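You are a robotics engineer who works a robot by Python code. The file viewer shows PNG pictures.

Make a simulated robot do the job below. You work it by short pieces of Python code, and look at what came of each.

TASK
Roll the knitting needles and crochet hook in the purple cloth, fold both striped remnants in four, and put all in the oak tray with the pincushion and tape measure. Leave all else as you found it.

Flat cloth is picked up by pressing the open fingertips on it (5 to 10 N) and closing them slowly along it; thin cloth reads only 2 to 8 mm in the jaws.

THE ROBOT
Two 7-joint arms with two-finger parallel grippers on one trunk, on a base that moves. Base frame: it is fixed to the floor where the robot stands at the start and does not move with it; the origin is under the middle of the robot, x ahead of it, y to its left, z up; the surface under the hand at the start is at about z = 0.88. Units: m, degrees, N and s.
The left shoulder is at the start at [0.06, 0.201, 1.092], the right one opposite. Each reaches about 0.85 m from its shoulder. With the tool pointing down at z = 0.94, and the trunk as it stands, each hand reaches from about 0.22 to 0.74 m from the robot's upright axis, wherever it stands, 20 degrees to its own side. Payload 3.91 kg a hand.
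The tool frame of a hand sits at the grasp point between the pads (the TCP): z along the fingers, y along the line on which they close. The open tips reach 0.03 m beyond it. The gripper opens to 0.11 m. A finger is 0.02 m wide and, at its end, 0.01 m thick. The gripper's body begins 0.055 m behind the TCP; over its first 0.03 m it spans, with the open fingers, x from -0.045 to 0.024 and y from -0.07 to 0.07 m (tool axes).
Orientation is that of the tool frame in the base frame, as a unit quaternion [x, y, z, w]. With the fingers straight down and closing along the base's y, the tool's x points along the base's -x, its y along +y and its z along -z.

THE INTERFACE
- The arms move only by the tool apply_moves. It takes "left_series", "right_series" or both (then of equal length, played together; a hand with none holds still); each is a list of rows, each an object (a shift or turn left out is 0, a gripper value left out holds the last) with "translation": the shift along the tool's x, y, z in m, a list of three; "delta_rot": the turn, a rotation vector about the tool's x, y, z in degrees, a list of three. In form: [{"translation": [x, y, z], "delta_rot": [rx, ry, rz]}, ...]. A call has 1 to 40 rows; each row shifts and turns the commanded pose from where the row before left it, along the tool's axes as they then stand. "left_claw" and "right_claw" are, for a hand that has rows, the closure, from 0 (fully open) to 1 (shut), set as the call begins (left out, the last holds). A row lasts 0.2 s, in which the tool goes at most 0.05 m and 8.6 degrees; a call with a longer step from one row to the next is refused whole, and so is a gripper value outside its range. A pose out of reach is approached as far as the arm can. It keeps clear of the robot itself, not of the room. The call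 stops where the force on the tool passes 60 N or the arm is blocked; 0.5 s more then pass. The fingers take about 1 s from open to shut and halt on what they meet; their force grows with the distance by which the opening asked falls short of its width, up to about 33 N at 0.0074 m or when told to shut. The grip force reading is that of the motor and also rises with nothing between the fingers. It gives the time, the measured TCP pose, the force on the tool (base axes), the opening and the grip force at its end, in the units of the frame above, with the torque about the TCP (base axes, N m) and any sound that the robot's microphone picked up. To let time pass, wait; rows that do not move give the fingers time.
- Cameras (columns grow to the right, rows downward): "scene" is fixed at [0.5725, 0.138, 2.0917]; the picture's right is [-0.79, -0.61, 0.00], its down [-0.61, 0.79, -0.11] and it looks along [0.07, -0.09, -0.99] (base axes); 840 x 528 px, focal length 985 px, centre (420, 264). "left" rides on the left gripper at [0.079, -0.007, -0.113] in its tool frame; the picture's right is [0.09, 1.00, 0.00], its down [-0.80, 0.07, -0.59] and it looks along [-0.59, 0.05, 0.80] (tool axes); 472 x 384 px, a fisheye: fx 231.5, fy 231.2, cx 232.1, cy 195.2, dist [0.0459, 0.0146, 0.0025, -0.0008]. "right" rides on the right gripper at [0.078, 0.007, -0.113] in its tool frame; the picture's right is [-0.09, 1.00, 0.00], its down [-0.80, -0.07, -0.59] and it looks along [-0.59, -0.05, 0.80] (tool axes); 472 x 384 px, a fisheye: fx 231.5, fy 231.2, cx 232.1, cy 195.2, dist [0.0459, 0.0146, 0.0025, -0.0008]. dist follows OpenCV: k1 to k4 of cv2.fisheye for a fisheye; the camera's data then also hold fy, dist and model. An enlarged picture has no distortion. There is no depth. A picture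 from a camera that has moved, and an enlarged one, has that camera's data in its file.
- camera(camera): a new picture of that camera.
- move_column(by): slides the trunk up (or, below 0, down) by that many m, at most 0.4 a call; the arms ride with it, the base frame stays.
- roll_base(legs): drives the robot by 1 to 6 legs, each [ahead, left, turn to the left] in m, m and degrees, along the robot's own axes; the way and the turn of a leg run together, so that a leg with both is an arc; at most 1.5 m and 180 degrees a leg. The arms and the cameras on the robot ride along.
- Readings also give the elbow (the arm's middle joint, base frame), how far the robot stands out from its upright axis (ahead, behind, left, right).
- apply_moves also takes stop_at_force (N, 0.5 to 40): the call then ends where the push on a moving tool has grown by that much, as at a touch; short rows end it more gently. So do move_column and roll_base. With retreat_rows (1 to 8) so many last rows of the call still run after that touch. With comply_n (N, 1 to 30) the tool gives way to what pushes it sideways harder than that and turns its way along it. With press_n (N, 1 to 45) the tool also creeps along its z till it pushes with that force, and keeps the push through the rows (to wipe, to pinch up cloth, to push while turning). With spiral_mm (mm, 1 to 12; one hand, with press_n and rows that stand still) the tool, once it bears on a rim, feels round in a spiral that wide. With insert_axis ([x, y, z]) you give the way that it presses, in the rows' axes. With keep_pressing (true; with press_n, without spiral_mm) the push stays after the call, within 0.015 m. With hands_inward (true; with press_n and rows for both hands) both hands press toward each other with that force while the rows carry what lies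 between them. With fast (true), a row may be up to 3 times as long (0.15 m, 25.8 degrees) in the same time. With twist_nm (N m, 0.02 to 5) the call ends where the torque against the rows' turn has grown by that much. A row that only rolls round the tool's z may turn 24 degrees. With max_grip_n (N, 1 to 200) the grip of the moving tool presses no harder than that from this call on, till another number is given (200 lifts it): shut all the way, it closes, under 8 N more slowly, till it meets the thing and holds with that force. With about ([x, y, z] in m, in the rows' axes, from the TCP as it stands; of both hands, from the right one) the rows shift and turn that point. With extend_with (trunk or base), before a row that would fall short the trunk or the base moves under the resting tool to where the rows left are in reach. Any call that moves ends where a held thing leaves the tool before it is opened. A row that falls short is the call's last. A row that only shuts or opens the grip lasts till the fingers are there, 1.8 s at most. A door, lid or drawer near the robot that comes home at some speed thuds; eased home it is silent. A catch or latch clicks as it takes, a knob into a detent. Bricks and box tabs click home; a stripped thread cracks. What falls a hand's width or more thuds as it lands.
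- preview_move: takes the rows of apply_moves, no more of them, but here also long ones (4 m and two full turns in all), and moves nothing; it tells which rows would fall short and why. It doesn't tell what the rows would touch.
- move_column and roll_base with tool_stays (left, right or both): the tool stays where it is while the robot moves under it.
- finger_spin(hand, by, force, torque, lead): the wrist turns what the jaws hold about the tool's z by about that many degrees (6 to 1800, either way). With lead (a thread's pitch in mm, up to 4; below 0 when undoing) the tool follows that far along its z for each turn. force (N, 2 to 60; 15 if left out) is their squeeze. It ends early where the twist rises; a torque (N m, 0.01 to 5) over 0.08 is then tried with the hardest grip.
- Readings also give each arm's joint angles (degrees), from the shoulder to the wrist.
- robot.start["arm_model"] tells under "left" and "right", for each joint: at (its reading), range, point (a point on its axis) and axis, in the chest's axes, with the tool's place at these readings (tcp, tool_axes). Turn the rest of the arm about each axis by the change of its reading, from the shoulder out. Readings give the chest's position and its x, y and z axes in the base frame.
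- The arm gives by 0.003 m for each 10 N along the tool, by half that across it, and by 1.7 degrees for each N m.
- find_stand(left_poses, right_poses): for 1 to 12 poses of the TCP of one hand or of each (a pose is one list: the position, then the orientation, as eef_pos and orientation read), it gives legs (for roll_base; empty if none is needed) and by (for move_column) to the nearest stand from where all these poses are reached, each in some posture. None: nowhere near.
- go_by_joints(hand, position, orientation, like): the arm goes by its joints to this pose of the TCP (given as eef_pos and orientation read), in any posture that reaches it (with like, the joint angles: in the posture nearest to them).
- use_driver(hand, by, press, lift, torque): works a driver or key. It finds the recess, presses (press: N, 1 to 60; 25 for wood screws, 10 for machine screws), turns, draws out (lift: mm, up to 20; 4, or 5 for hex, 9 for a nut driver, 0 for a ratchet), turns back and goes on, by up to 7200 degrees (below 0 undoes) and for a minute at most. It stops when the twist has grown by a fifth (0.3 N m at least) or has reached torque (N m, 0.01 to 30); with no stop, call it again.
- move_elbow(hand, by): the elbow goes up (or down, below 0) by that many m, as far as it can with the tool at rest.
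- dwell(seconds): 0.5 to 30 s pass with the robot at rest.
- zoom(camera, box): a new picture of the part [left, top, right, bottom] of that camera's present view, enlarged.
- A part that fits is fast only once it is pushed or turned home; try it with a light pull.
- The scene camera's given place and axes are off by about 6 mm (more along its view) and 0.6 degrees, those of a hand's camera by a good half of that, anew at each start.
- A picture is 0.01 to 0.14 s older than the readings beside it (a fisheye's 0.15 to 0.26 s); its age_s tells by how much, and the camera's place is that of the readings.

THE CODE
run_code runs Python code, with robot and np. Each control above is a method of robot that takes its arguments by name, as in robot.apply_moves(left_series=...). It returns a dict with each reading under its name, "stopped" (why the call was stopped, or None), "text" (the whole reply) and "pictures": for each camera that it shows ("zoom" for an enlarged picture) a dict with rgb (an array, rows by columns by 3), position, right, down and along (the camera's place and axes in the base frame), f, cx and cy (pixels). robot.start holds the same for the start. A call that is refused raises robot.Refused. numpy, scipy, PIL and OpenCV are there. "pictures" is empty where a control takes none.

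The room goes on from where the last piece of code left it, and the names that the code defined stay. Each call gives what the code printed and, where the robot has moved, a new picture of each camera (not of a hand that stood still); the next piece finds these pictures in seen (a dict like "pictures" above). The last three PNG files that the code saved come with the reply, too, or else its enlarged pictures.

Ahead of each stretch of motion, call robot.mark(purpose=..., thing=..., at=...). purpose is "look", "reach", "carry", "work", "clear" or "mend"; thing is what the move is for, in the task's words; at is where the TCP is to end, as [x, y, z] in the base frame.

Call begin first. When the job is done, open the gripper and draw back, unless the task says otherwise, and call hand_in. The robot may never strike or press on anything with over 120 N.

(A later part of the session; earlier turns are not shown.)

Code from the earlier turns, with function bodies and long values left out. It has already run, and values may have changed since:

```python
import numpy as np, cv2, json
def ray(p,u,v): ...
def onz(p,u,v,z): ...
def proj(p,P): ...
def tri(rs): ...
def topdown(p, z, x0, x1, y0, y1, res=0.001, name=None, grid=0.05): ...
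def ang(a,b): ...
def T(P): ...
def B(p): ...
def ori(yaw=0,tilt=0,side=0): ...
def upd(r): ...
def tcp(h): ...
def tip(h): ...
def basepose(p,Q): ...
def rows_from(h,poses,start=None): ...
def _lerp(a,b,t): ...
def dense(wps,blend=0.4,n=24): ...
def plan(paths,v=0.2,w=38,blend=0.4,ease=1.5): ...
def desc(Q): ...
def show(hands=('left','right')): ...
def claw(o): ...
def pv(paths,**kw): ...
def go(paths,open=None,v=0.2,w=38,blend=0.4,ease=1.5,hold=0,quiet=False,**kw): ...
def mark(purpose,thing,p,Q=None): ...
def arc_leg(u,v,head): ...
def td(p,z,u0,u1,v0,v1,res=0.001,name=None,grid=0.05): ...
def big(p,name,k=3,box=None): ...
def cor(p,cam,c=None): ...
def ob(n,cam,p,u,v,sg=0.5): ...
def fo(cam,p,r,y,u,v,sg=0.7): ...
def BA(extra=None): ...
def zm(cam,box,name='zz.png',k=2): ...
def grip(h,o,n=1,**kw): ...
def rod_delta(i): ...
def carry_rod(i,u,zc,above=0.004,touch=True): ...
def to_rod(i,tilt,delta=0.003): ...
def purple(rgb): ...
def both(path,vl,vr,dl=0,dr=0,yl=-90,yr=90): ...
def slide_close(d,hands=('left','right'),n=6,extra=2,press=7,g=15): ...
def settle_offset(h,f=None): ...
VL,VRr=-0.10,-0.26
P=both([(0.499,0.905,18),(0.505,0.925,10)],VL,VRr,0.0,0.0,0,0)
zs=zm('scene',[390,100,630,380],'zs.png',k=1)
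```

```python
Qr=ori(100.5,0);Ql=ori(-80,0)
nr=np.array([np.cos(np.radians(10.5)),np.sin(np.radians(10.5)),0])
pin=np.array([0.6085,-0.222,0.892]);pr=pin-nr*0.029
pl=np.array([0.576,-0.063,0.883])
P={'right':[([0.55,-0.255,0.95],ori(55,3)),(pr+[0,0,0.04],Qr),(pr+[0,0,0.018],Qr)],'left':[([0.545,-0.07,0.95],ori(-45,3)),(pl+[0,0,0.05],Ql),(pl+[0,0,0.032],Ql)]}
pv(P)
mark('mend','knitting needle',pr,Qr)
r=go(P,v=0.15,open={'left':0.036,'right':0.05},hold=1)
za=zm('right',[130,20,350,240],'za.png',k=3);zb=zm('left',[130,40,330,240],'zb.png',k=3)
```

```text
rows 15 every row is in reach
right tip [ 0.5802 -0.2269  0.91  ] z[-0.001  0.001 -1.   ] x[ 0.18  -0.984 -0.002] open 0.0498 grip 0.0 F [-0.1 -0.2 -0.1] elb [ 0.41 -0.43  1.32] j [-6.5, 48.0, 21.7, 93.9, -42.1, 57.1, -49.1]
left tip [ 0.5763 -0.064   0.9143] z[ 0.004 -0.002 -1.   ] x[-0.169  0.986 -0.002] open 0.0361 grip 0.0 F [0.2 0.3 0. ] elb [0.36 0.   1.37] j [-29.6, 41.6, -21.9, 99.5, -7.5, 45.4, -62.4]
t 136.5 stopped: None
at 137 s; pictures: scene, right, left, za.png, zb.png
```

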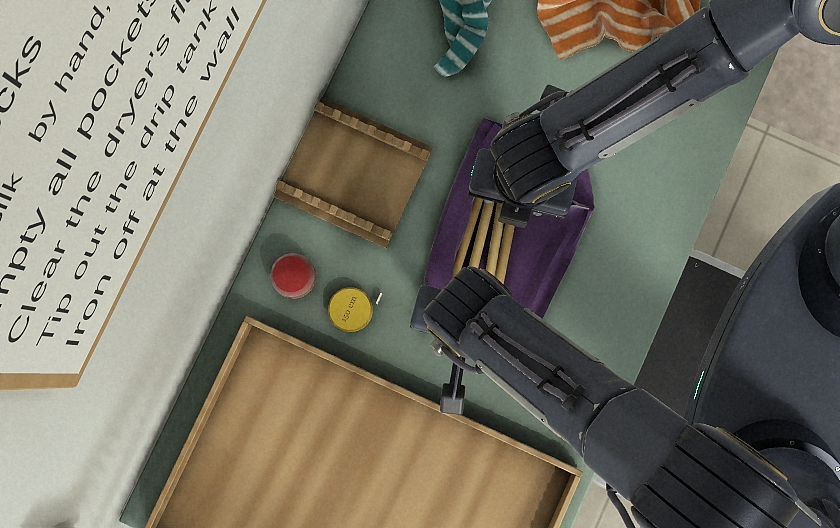

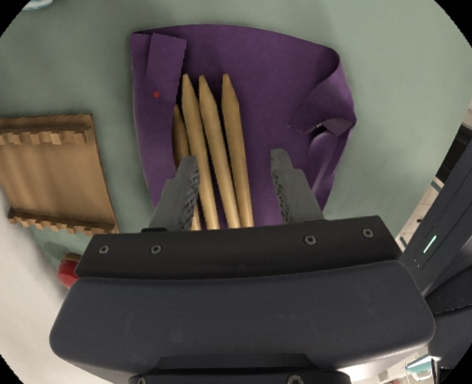

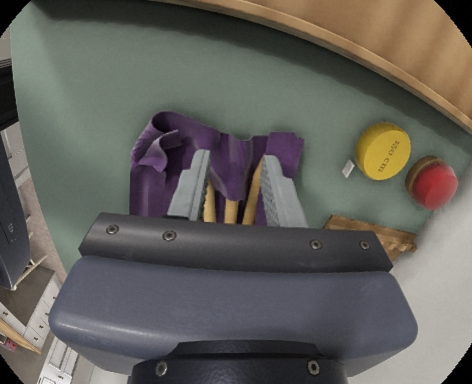

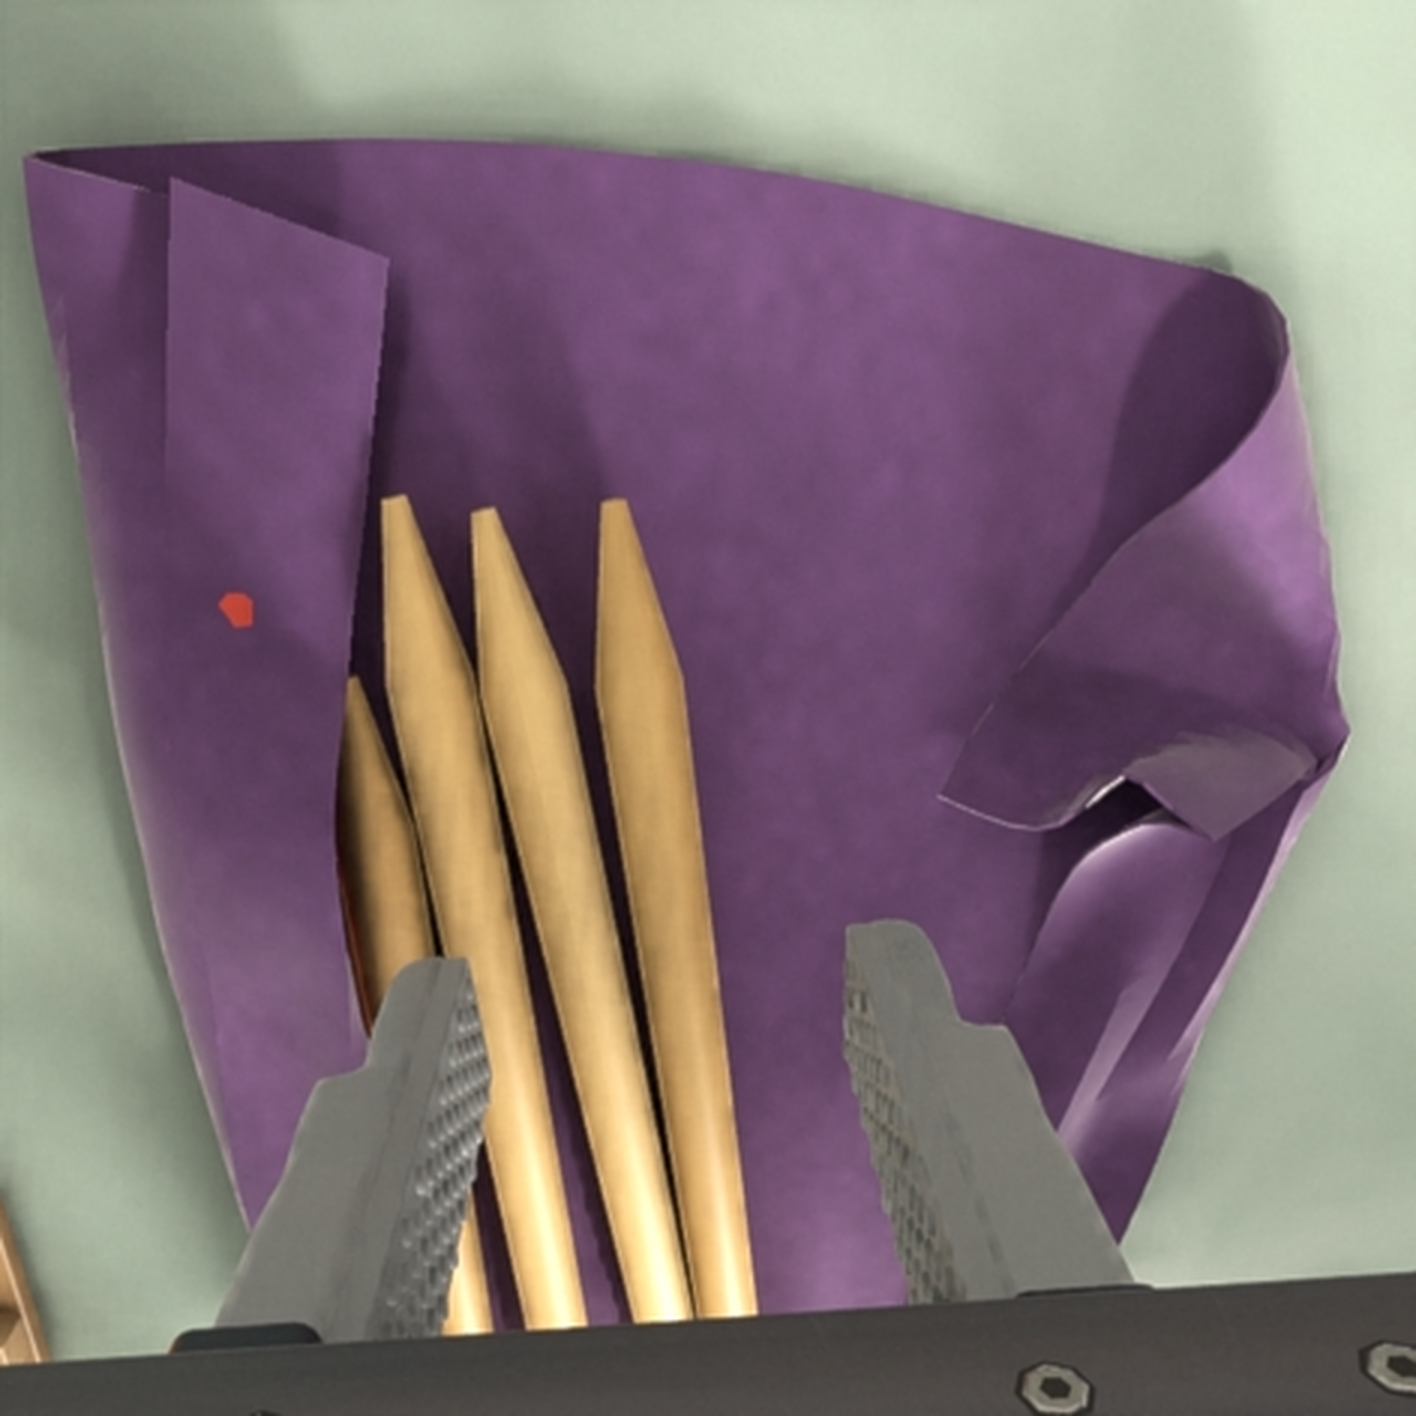

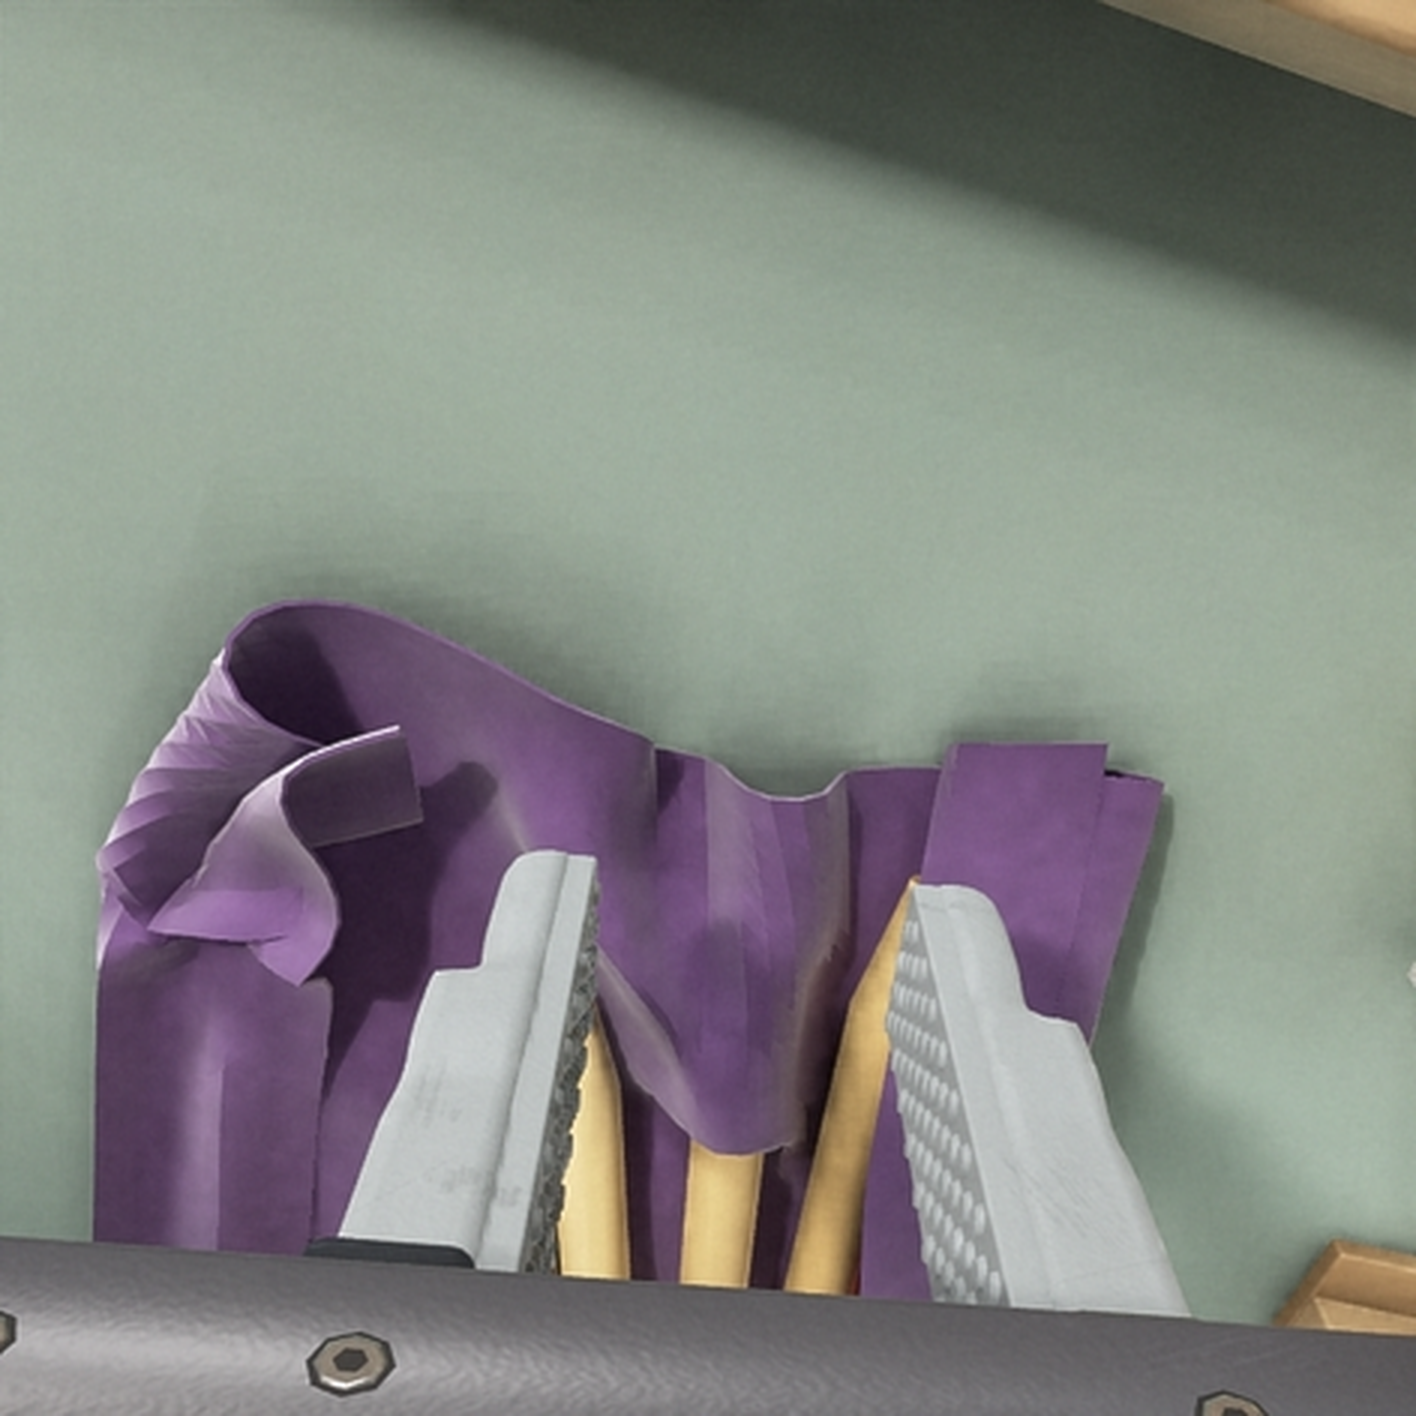

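```python
A=cor(za,'right');Bc=cor(zb,'left')
for n,p in dict(N3=(395,497),N2=(483,509),N1=(613,500),N4=(354,678)).items(): print(n,T(onz(A,p[0]/3,p[1]/3,.886)))
print('N3 mid',T(onz(A,478/3,950/3,.886)),T(onz(A,555/3,1320/3,.886)))
for n,p,z in [('tentnear',(705,762),.882),('tentfar',(848,772),.882),('tenttop',(790,798),.893),('N4tip',(915,878),.886),('pierce',(728,1155),.892)]: print(n,T(onz(Bc,p[0]/3,p[1]/3,z)))
```

```text
N3 [ 0.6185 -0.2809  0.886 ]
N2 [ 0.6076 -0.2806  0.886 ]
N1 [ 0.5915 -0.2831  0.886 ]
N4 [ 0.6248 -0.2588  0.886 ]
N3 mid [ 0.608  -0.2195  0.886 ] [ 0.5923 -0.1389  0.886 ]
tentnear [ 0.5689 -0.056   0.882 ]
tentfar [ 0.5883 -0.0522  0.882 ]
tenttop [ 0.5799 -0.0536  0.893 ]
N4tip [ 0.6017 -0.0632  0.886 ]
pierce [ 0.5879 -0.114   0.892 ]
at 137 s; pictures: none, as the robot has not moved
```

```python
pl=np.array([0.5785,-0.060,0.8825])
r=go({'right':[(pr+[0,0,0.003],Qr)],'left':[(pl+[0,0,0.012],Ql)]},v=0.05,open={'left':0.022},quiet=True)
r=go({'right':[(pr,Qr)]},v=0.01,ease=0,hold=3,press_n=3,keep_pressing=True)
r=go({'left':[(pl,Ql)]},v=0.03,hold=1)
r=grip('left',0,n=2,max_grip_n=12);show(['right'])
za=zm('right',[130,20,350,240],'za.png',k=2);zb=zm('left',[130,40,330,240],'zb.png',k=2)
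```

```text
right tip [ 0.5806 -0.2272  0.8925] z[ 0.007 -0.002 -1.   ] x[ 0.188 -0.982  0.003] open 0.0498 grip 0.0 F [-0.5 -0.1  3. ] elb [ 0.42 -0.43  1.31] j [-6.7, 49.6, 20.4, 94.7, -43.9, 54.4, -48.2]
t 139.0 stopped: None
left tip [ 0.5781 -0.0599  0.8828] z[-0.001 -0.001 -1.   ] x[-0.176  0.984 -0.001] open 0.0211 grip 0.2 F [0.1 0.2 0. ] elb [0.38 0.   1.35] j [-27.0, 45.4, -21.2, 99.7, -7.2, 41.2, -62.9]
t 140.3 stopped: None
left tip [ 0.5782 -0.0603  0.8828] z[-0.001  0.001 -1.   ] x[-0.176  0.984  0.002] open 0.0056 grip 14.2 F [ 0.1 -0.   0.7] elb [ 0.38 -0.    1.35] j [-27.1, 45.4, -21.2, 99.6, -7.3, 41.3, -62.7]
t 142.6 stopped: None
right tip [ 0.5806 -0.2273  0.8926] z[ 0.007 -0.002 -1.   ] x[ 0.188 -0.982  0.003] open 0.0498 grip 0.1 F [-0.4  0.1  2.8] elb [ 0.42 -0.43  1.31] j [-6.7, 49.6, 20.4, 94.6, -43.9, 54.5, -48.3]
t 142.6 stopped: None
at 143 s; pictures: scene, right, left, za.png, zb.png
```

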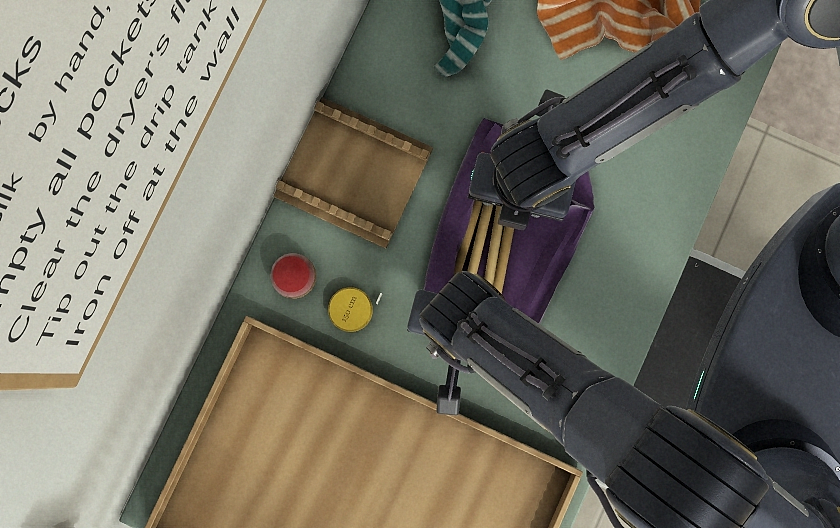

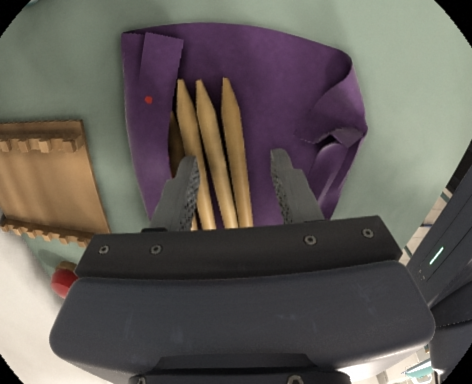

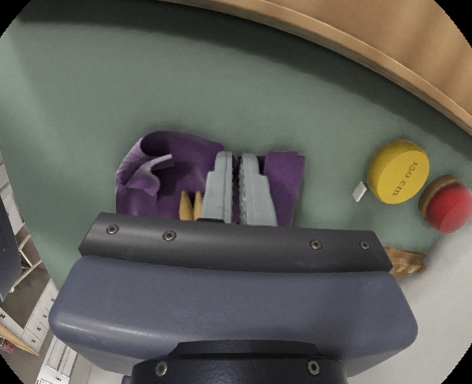

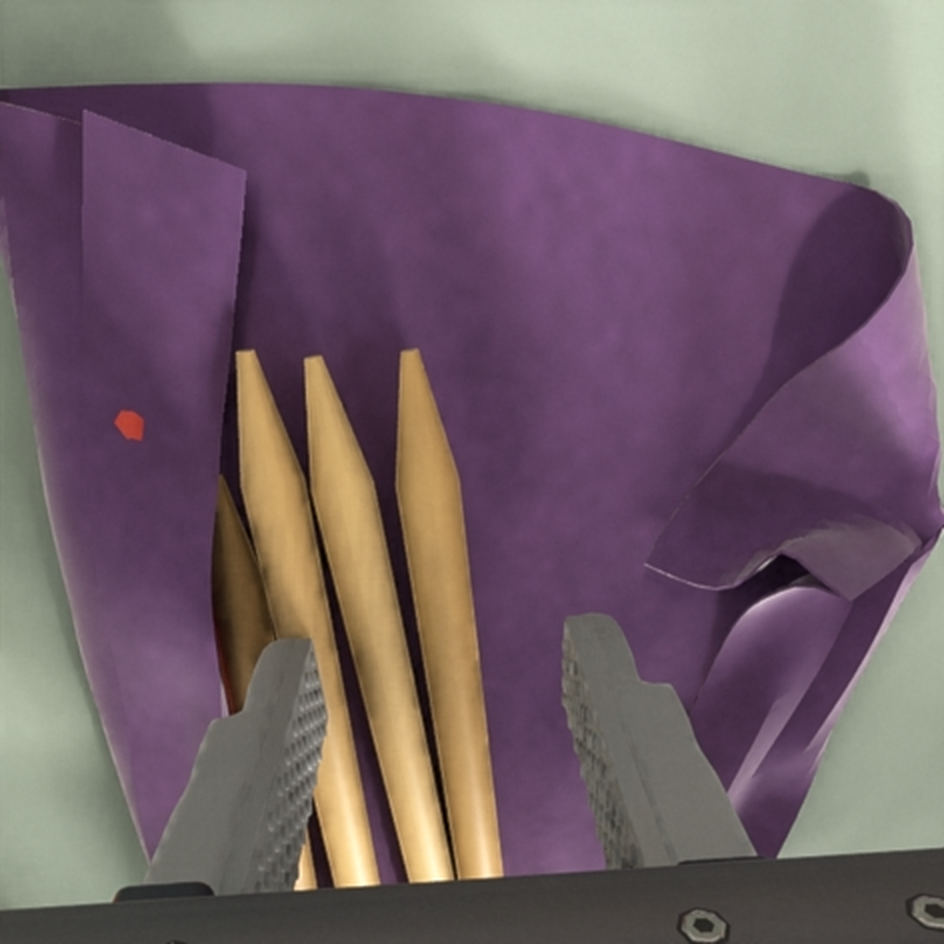

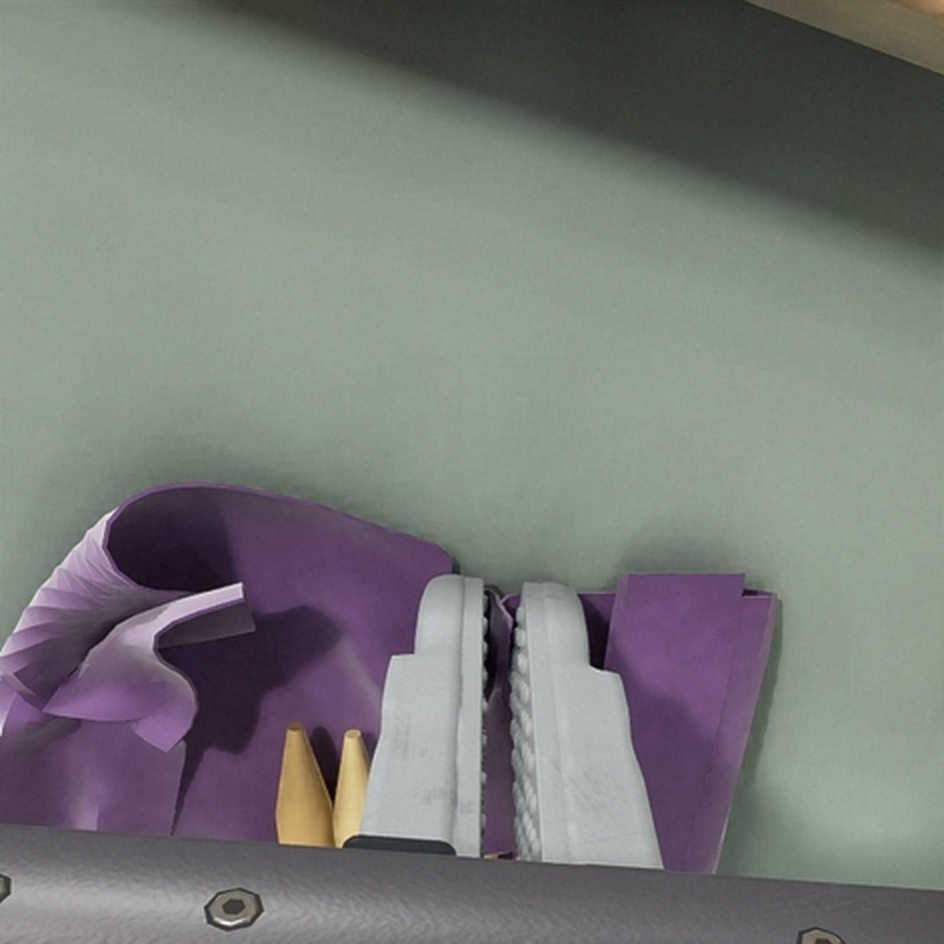

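```python
ax=np.array([-np.sin(np.radians(10.5)),np.cos(np.radians(10.5)),0])
r=go({'left':[(pl+ax*0.030+[0,0,0.001],Ql)]},v=0.02,stop_at_force=7);show(['right'])
za=zm('right',[130,20,350,240],'za.png',k=2);zb=zm('left',[130,90,330,240],'zb.png',k=2)
zs=zm('scene',[410,230,550,350],'zs.png',k=1)
```

```text
left tip [ 0.5734 -0.0315  0.8838] z[-0.001 -0.001 -1.   ] x[-0.176  0.984 -0.001] open 0.0056 grip 13.7 F [ 0.4 -1.5  0. ] elb [0.37 0.02 1.36] j [-24.9, 43.1, -22.7, 101.8, -7.1, 40.3, -66.6]
t 144.8 stopped: None
right tip [ 0.5804 -0.2269  0.8925] z[ 0.006 -0.    -1.   ] x[ 0.189 -0.982  0.001] open 0.0498 grip 0.1 F [-0.6  0.6  2.5] elb [ 0.42 -0.43  1.31] j [-6.7, 49.6, 20.5, 94.6, -43.8, 54.5, -48.3]
t 144.8 stopped: None
at 145 s; pictures: scene, left, za.png, zb.png, zs.png
```

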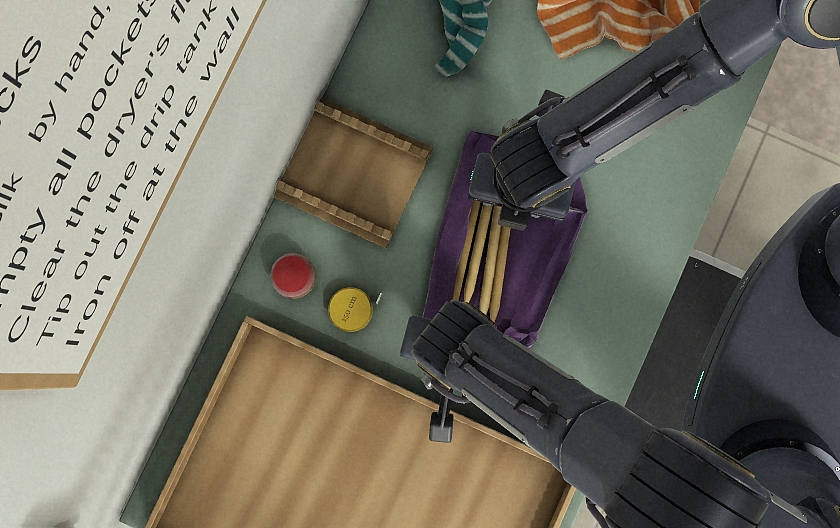

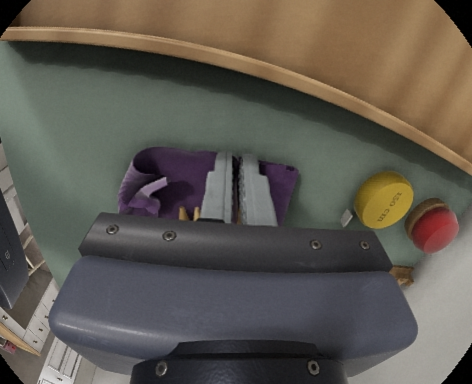

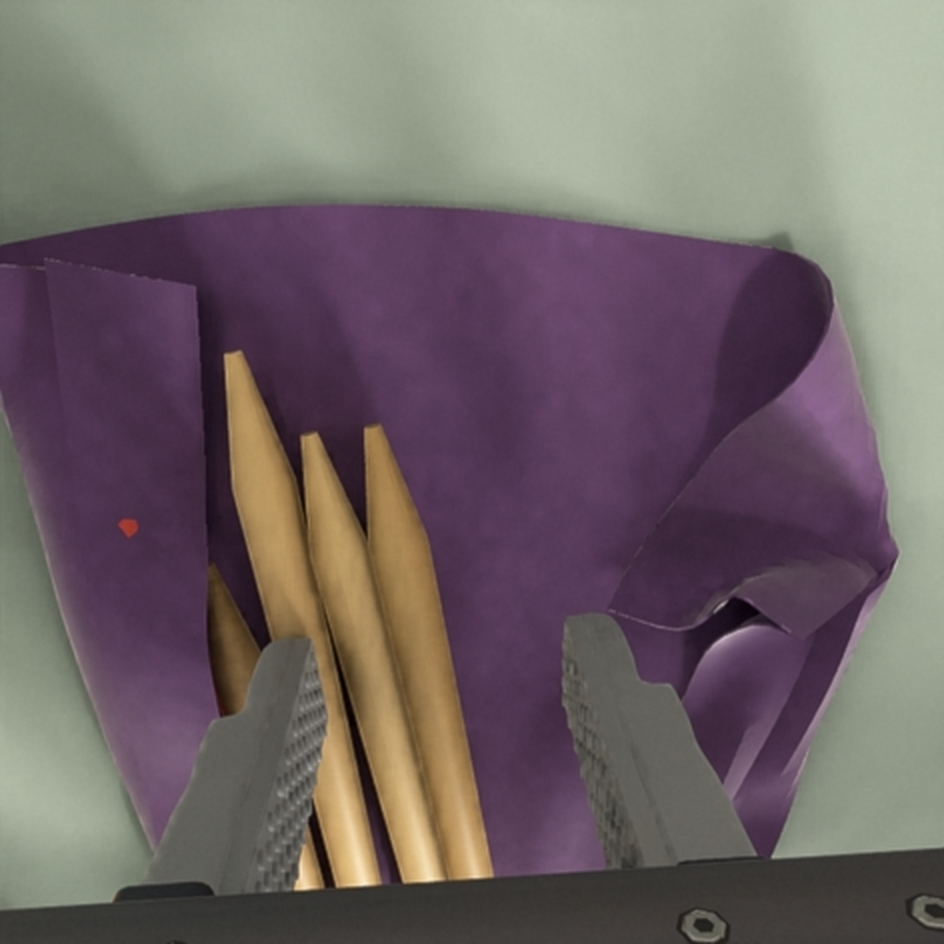

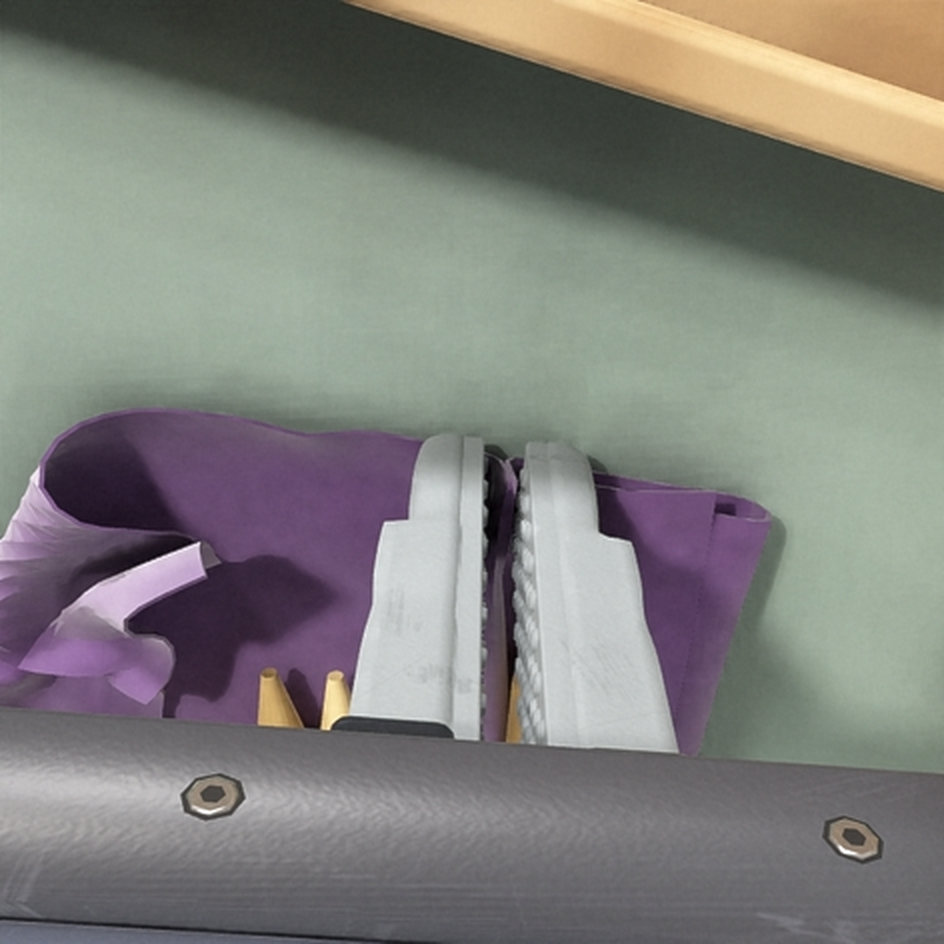

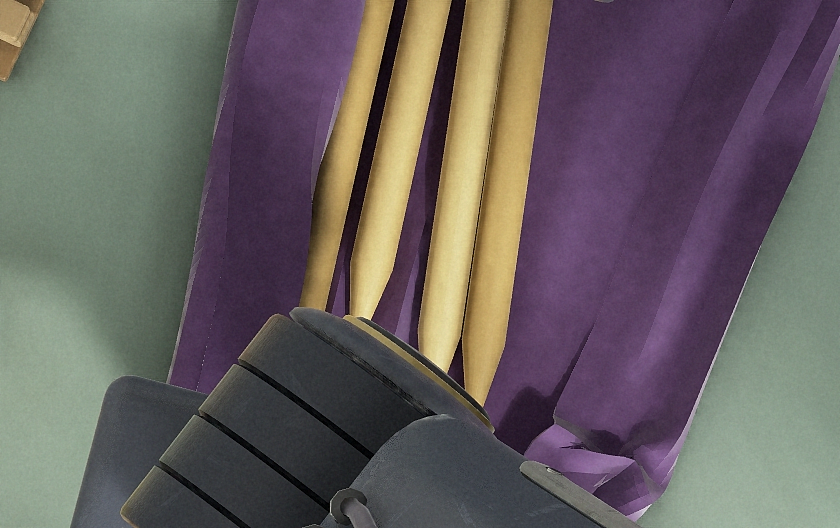

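```python
p0,Qc=tip('left')
r=go({'left':[([p0[0],p0[1],0.8812],Qc)]},v=0.02,ease=0,hold=2,press_n=4,quiet=True)
a=dict(left_series=[dict(translation=[float(x) for x in Qc.inv().apply(-nr*0.002)])]*4,left_claw=claw(0.026))
r=upd(robot.apply_moves(**a,press_n=4));show(['left'])
p0,Qc=tip('left');p1,Qd=tip('right')
P={'left':[(p0+[0,0,0.035],Qc),([0.565,-0.09,0.935],ori(-90,22))],'right':[(p1+[0,0,0.03],Qd),([0.58,-0.225,0.935],ori(90,22))]}
pv(P)
r=go(P,v=0.1,hold=1)
za=zm('right',[110,10,370,240],'za.png',k=3);zb=zm('left',[100,10,360,240],'zb.png',k=3)
zs=zm('scene',[390,100,630,380],'zs0.png',k=1)
td(cor(zs,'scene'),0.89,0.46,0.68,-0.34,0.02,0.00025,'td.png',grid=0.02);
```

```text
left tip [ 0.5664 -0.0319  0.881 ] z[ 0.001 -0.001 -1.   ] x[-0.169  0.986 -0.002] open 0.0256 grip 0.1 F [1.2 0.1 4.1] elb [0.37 0.02 1.36] j [-25.2, 42.7, -22.7, 103.5, -7.5, 38.8, -66.4]
t 146.9 stopped: None
rows 6 every row is in reach
left tip [ 0.5643 -0.091   0.934 ] z[ 0.373  0.005 -0.928] x[-0.004  1.     0.004] open 0.0256 grip 0.1 F [ 0.1  0.2 -0.1] elb [ 0.29 -0.03  1.4 ] j [-50.2, 36.7, -34.6, 118.1, -21.7, 18.0, -50.1]
right tip [ 0.5801 -0.2248  0.9338] z[ 0.372 -0.    -0.928] x[-0.004 -1.    -0.001] open 0.0498 grip 0.1 F [-0.1 -0.5  0.2] elb [ 0.36 -0.41  1.37] j [-20.4, 37.5, 8.7, 111.5, -63.1, 36.6, -13.0]
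t 148.8 stopped: None
at 149 s; pictures: scene, right, left, zb.png, zs0.png, td.png
```

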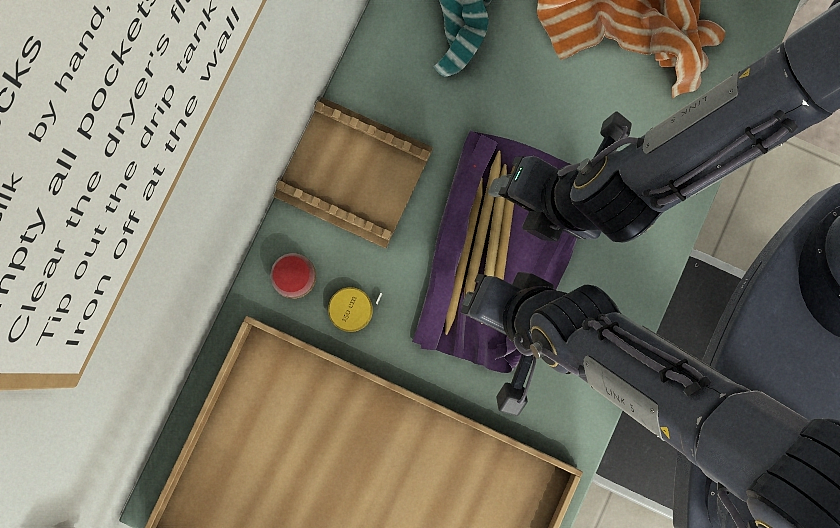

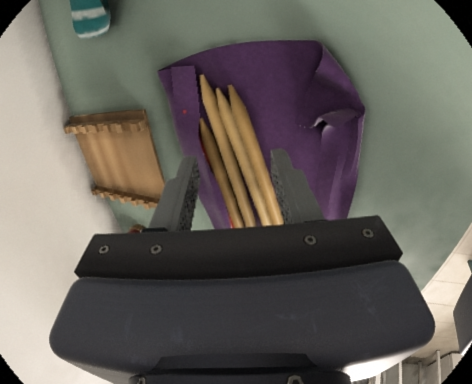

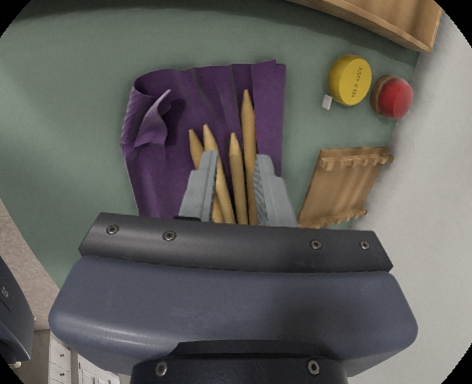

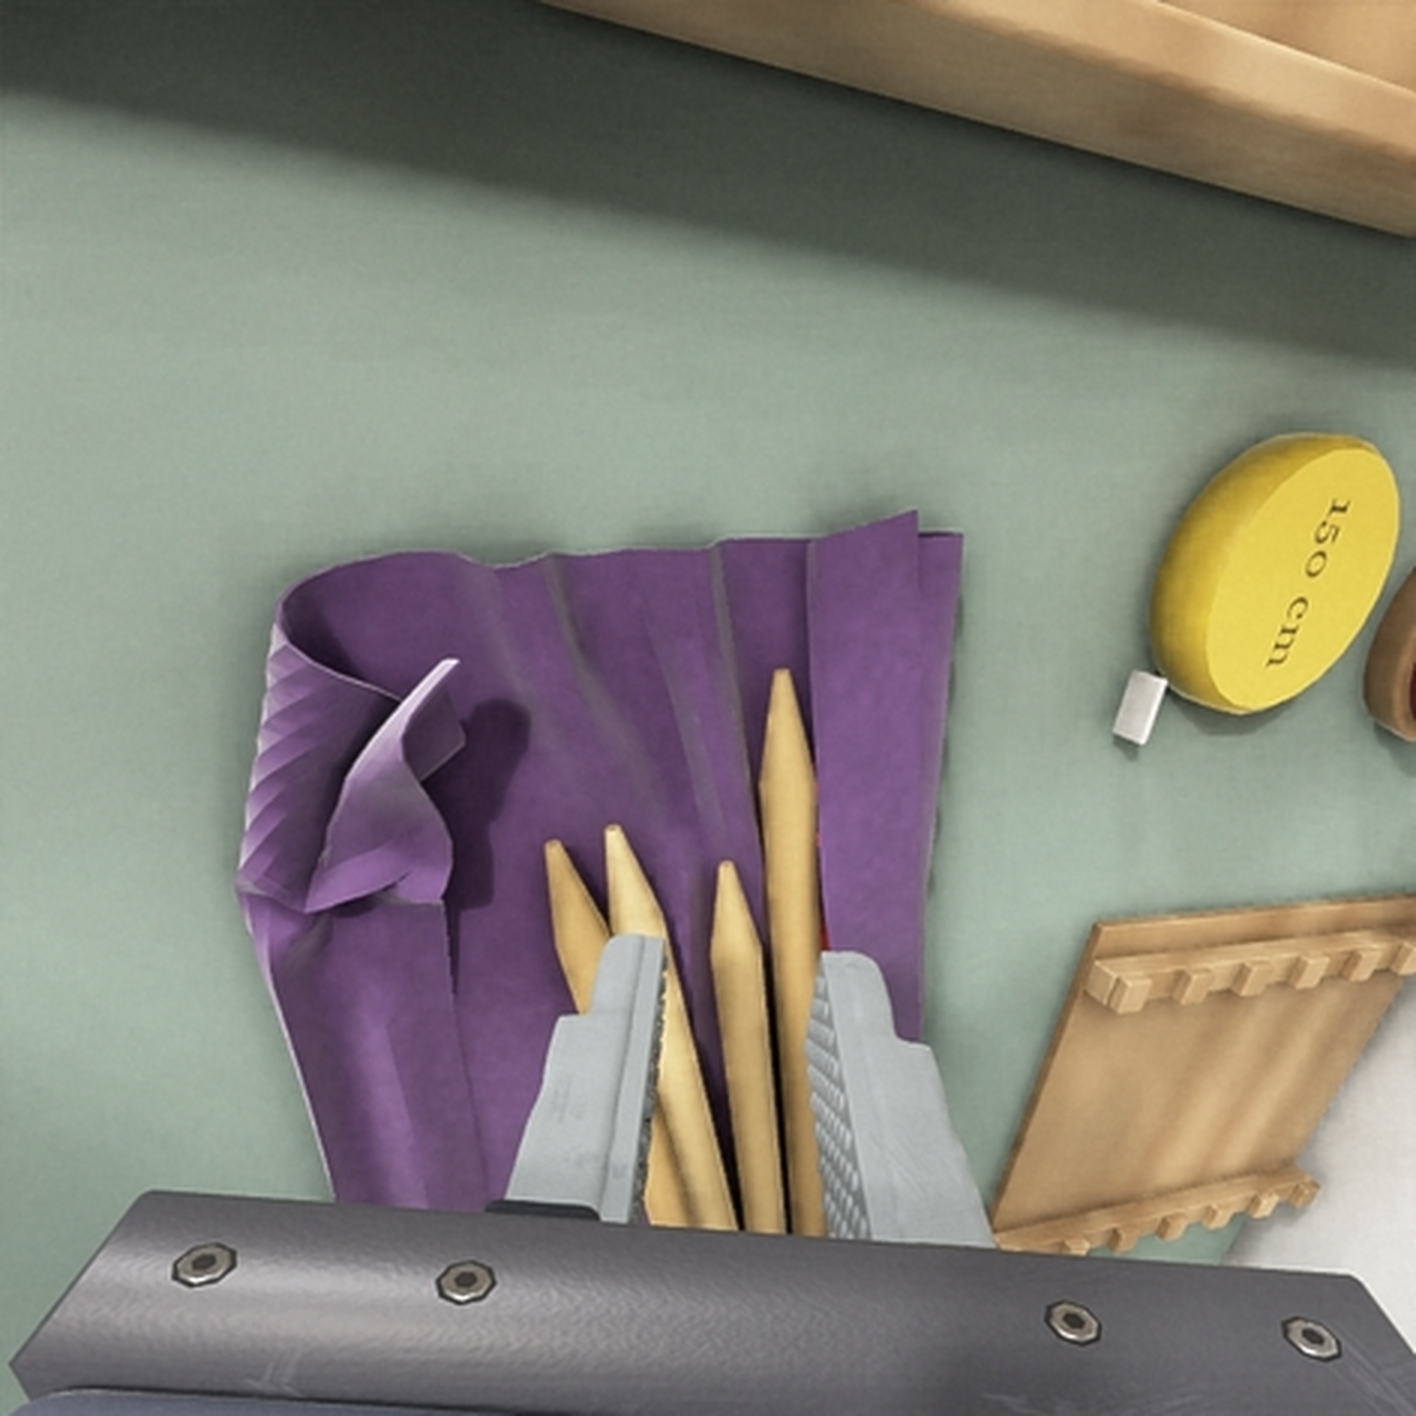

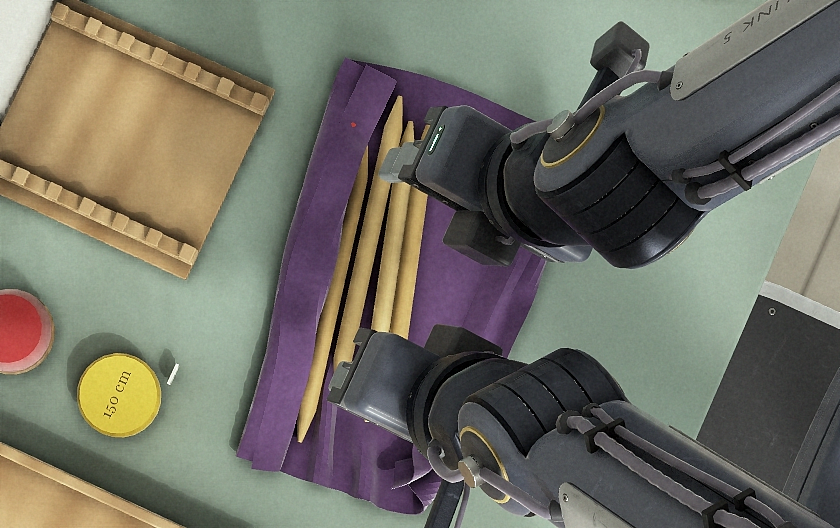

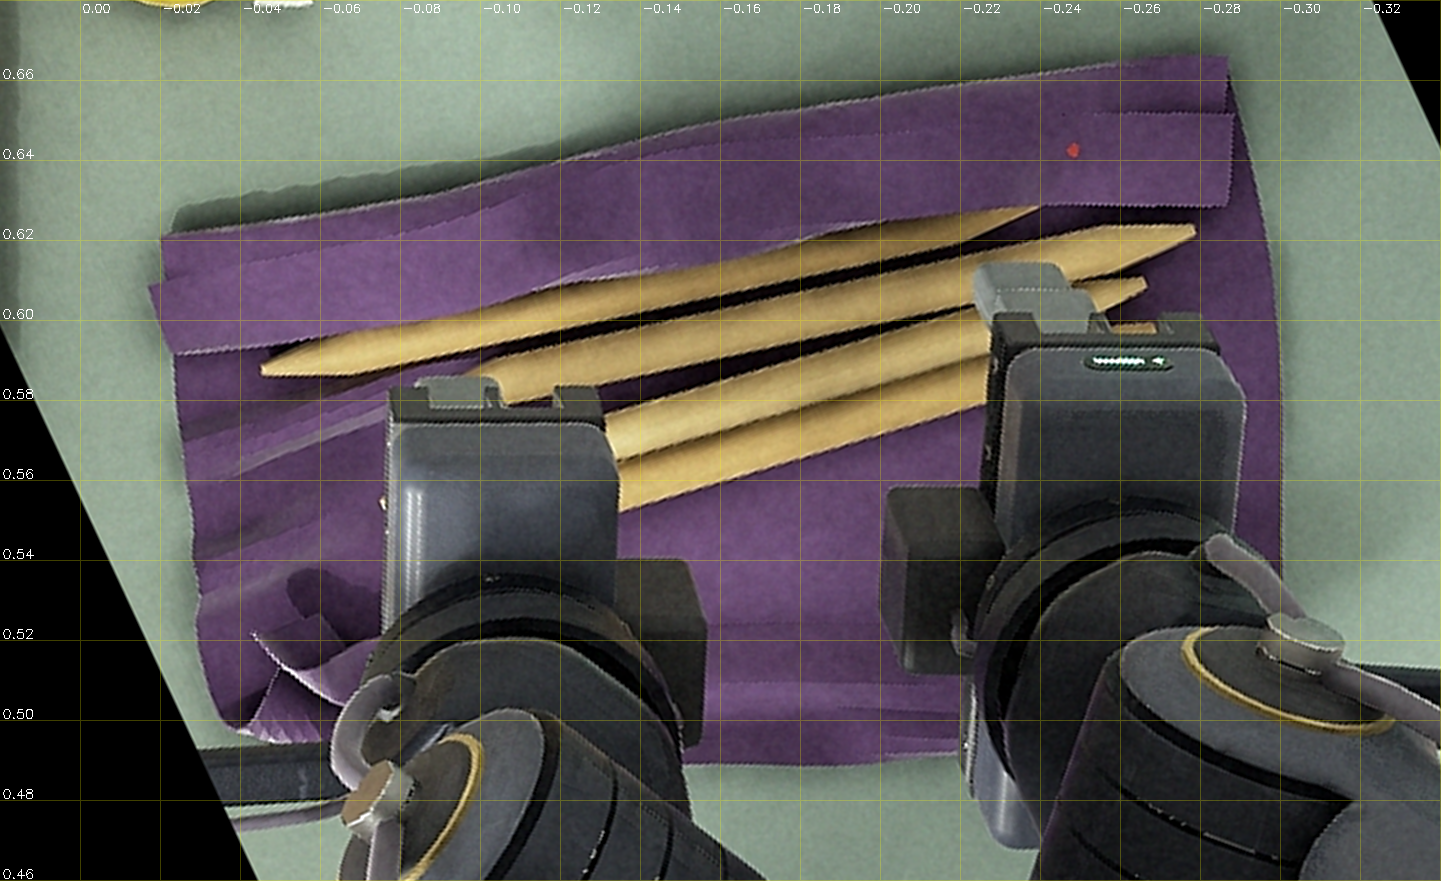

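View /workdir/runs/start0/za.png

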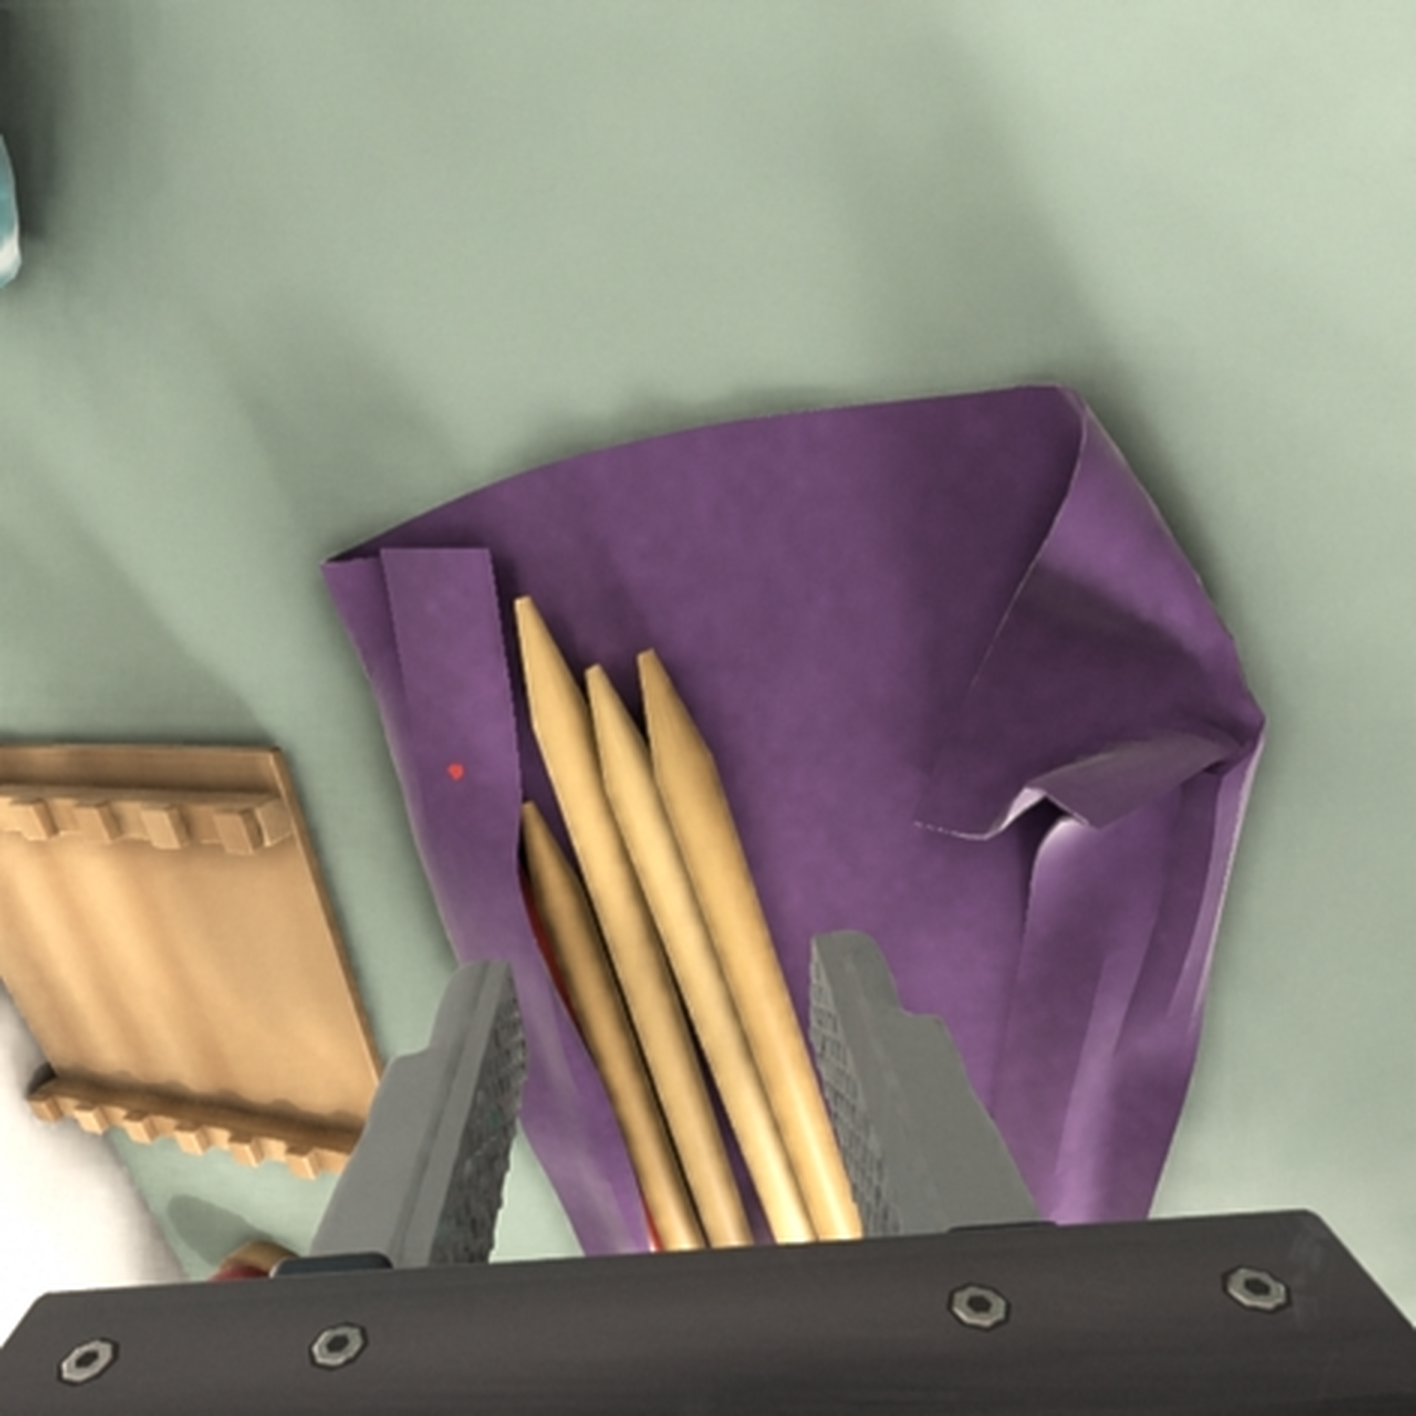

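```python
A=cor(za,'right');Bc=cor(zb,'left');Sx=cor(zs,'scene')
def sray(u,v,z,p=None):
    o=np.array((p or Sx)['position']);d=B([u,v,z])-o;return o,d/np.linalg.norm(d)
def t2(*rs):
    P,e=tri(rs);return T(P),e
for n,(u,v),(a,b) in [('creaseR',(.6285,-.287),(489,548)),('hemR',(.652,-.288),(381,548)),('foldR',(.666,-.286),(324,565)),('dot',(.6425,-.248),(456,771)),('N3',(.622,-.2785),(523,598)),('N2',(.609,-.266),(594,666))]:
    print(n,t2(sray(u,v,.89),ray(A,a/3,b/3)))
for n,(u,v),(a,b) in [('creaseL',(.5915,-.023),(810,542)),('hemL',(.6087,-.017),(917,511)),('foldL',(.621,-.020),(962,534)),('cornerL',(.522,-.043),(455,660)),('N4',(.5875,-.0455),(782,670))]:
    print(n,t2(sray(u,v,.89),ray(Bc,a/3,b/3)))
```

```text
creaseR (array([ 0.6284, -0.2877,  0.8857]), [0.0004, 0.0004])
hemR (array([ 0.6521, -0.2888,  0.8861]), [0.0002, 0.0002])
foldR (array([ 0.6661, -0.2866,  0.8869]), [0.0001, 0.0001])
dot (array([ 0.6424, -0.2477,  0.8912]), [0.0, 0.0])
N3 (array([ 0.622 , -0.2791,  0.8869]), [0.0001, 0.0001])
N2 (array([ 0.609 , -0.2668,  0.8863]), [0.0, 0.0])
creaseL (array([ 0.5913, -0.0244,  0.8877]), [0.0014, 0.0014])
hemL (array([ 0.6086, -0.0181,  0.8943]), [0.0012, 0.0012])
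foldL (array([ 0.6209, -0.0211,  0.8919]), [0.0012, 0.0012])
cornerL (array([ 0.5231, -0.0423,  0.9109]), [0.0003, 0.0003])
N4 (array([ 0.5873, -0.0461,  0.8911]), [0.0007, 0.0007])
at 149 s; pictures: none, as the robot has not moved
```

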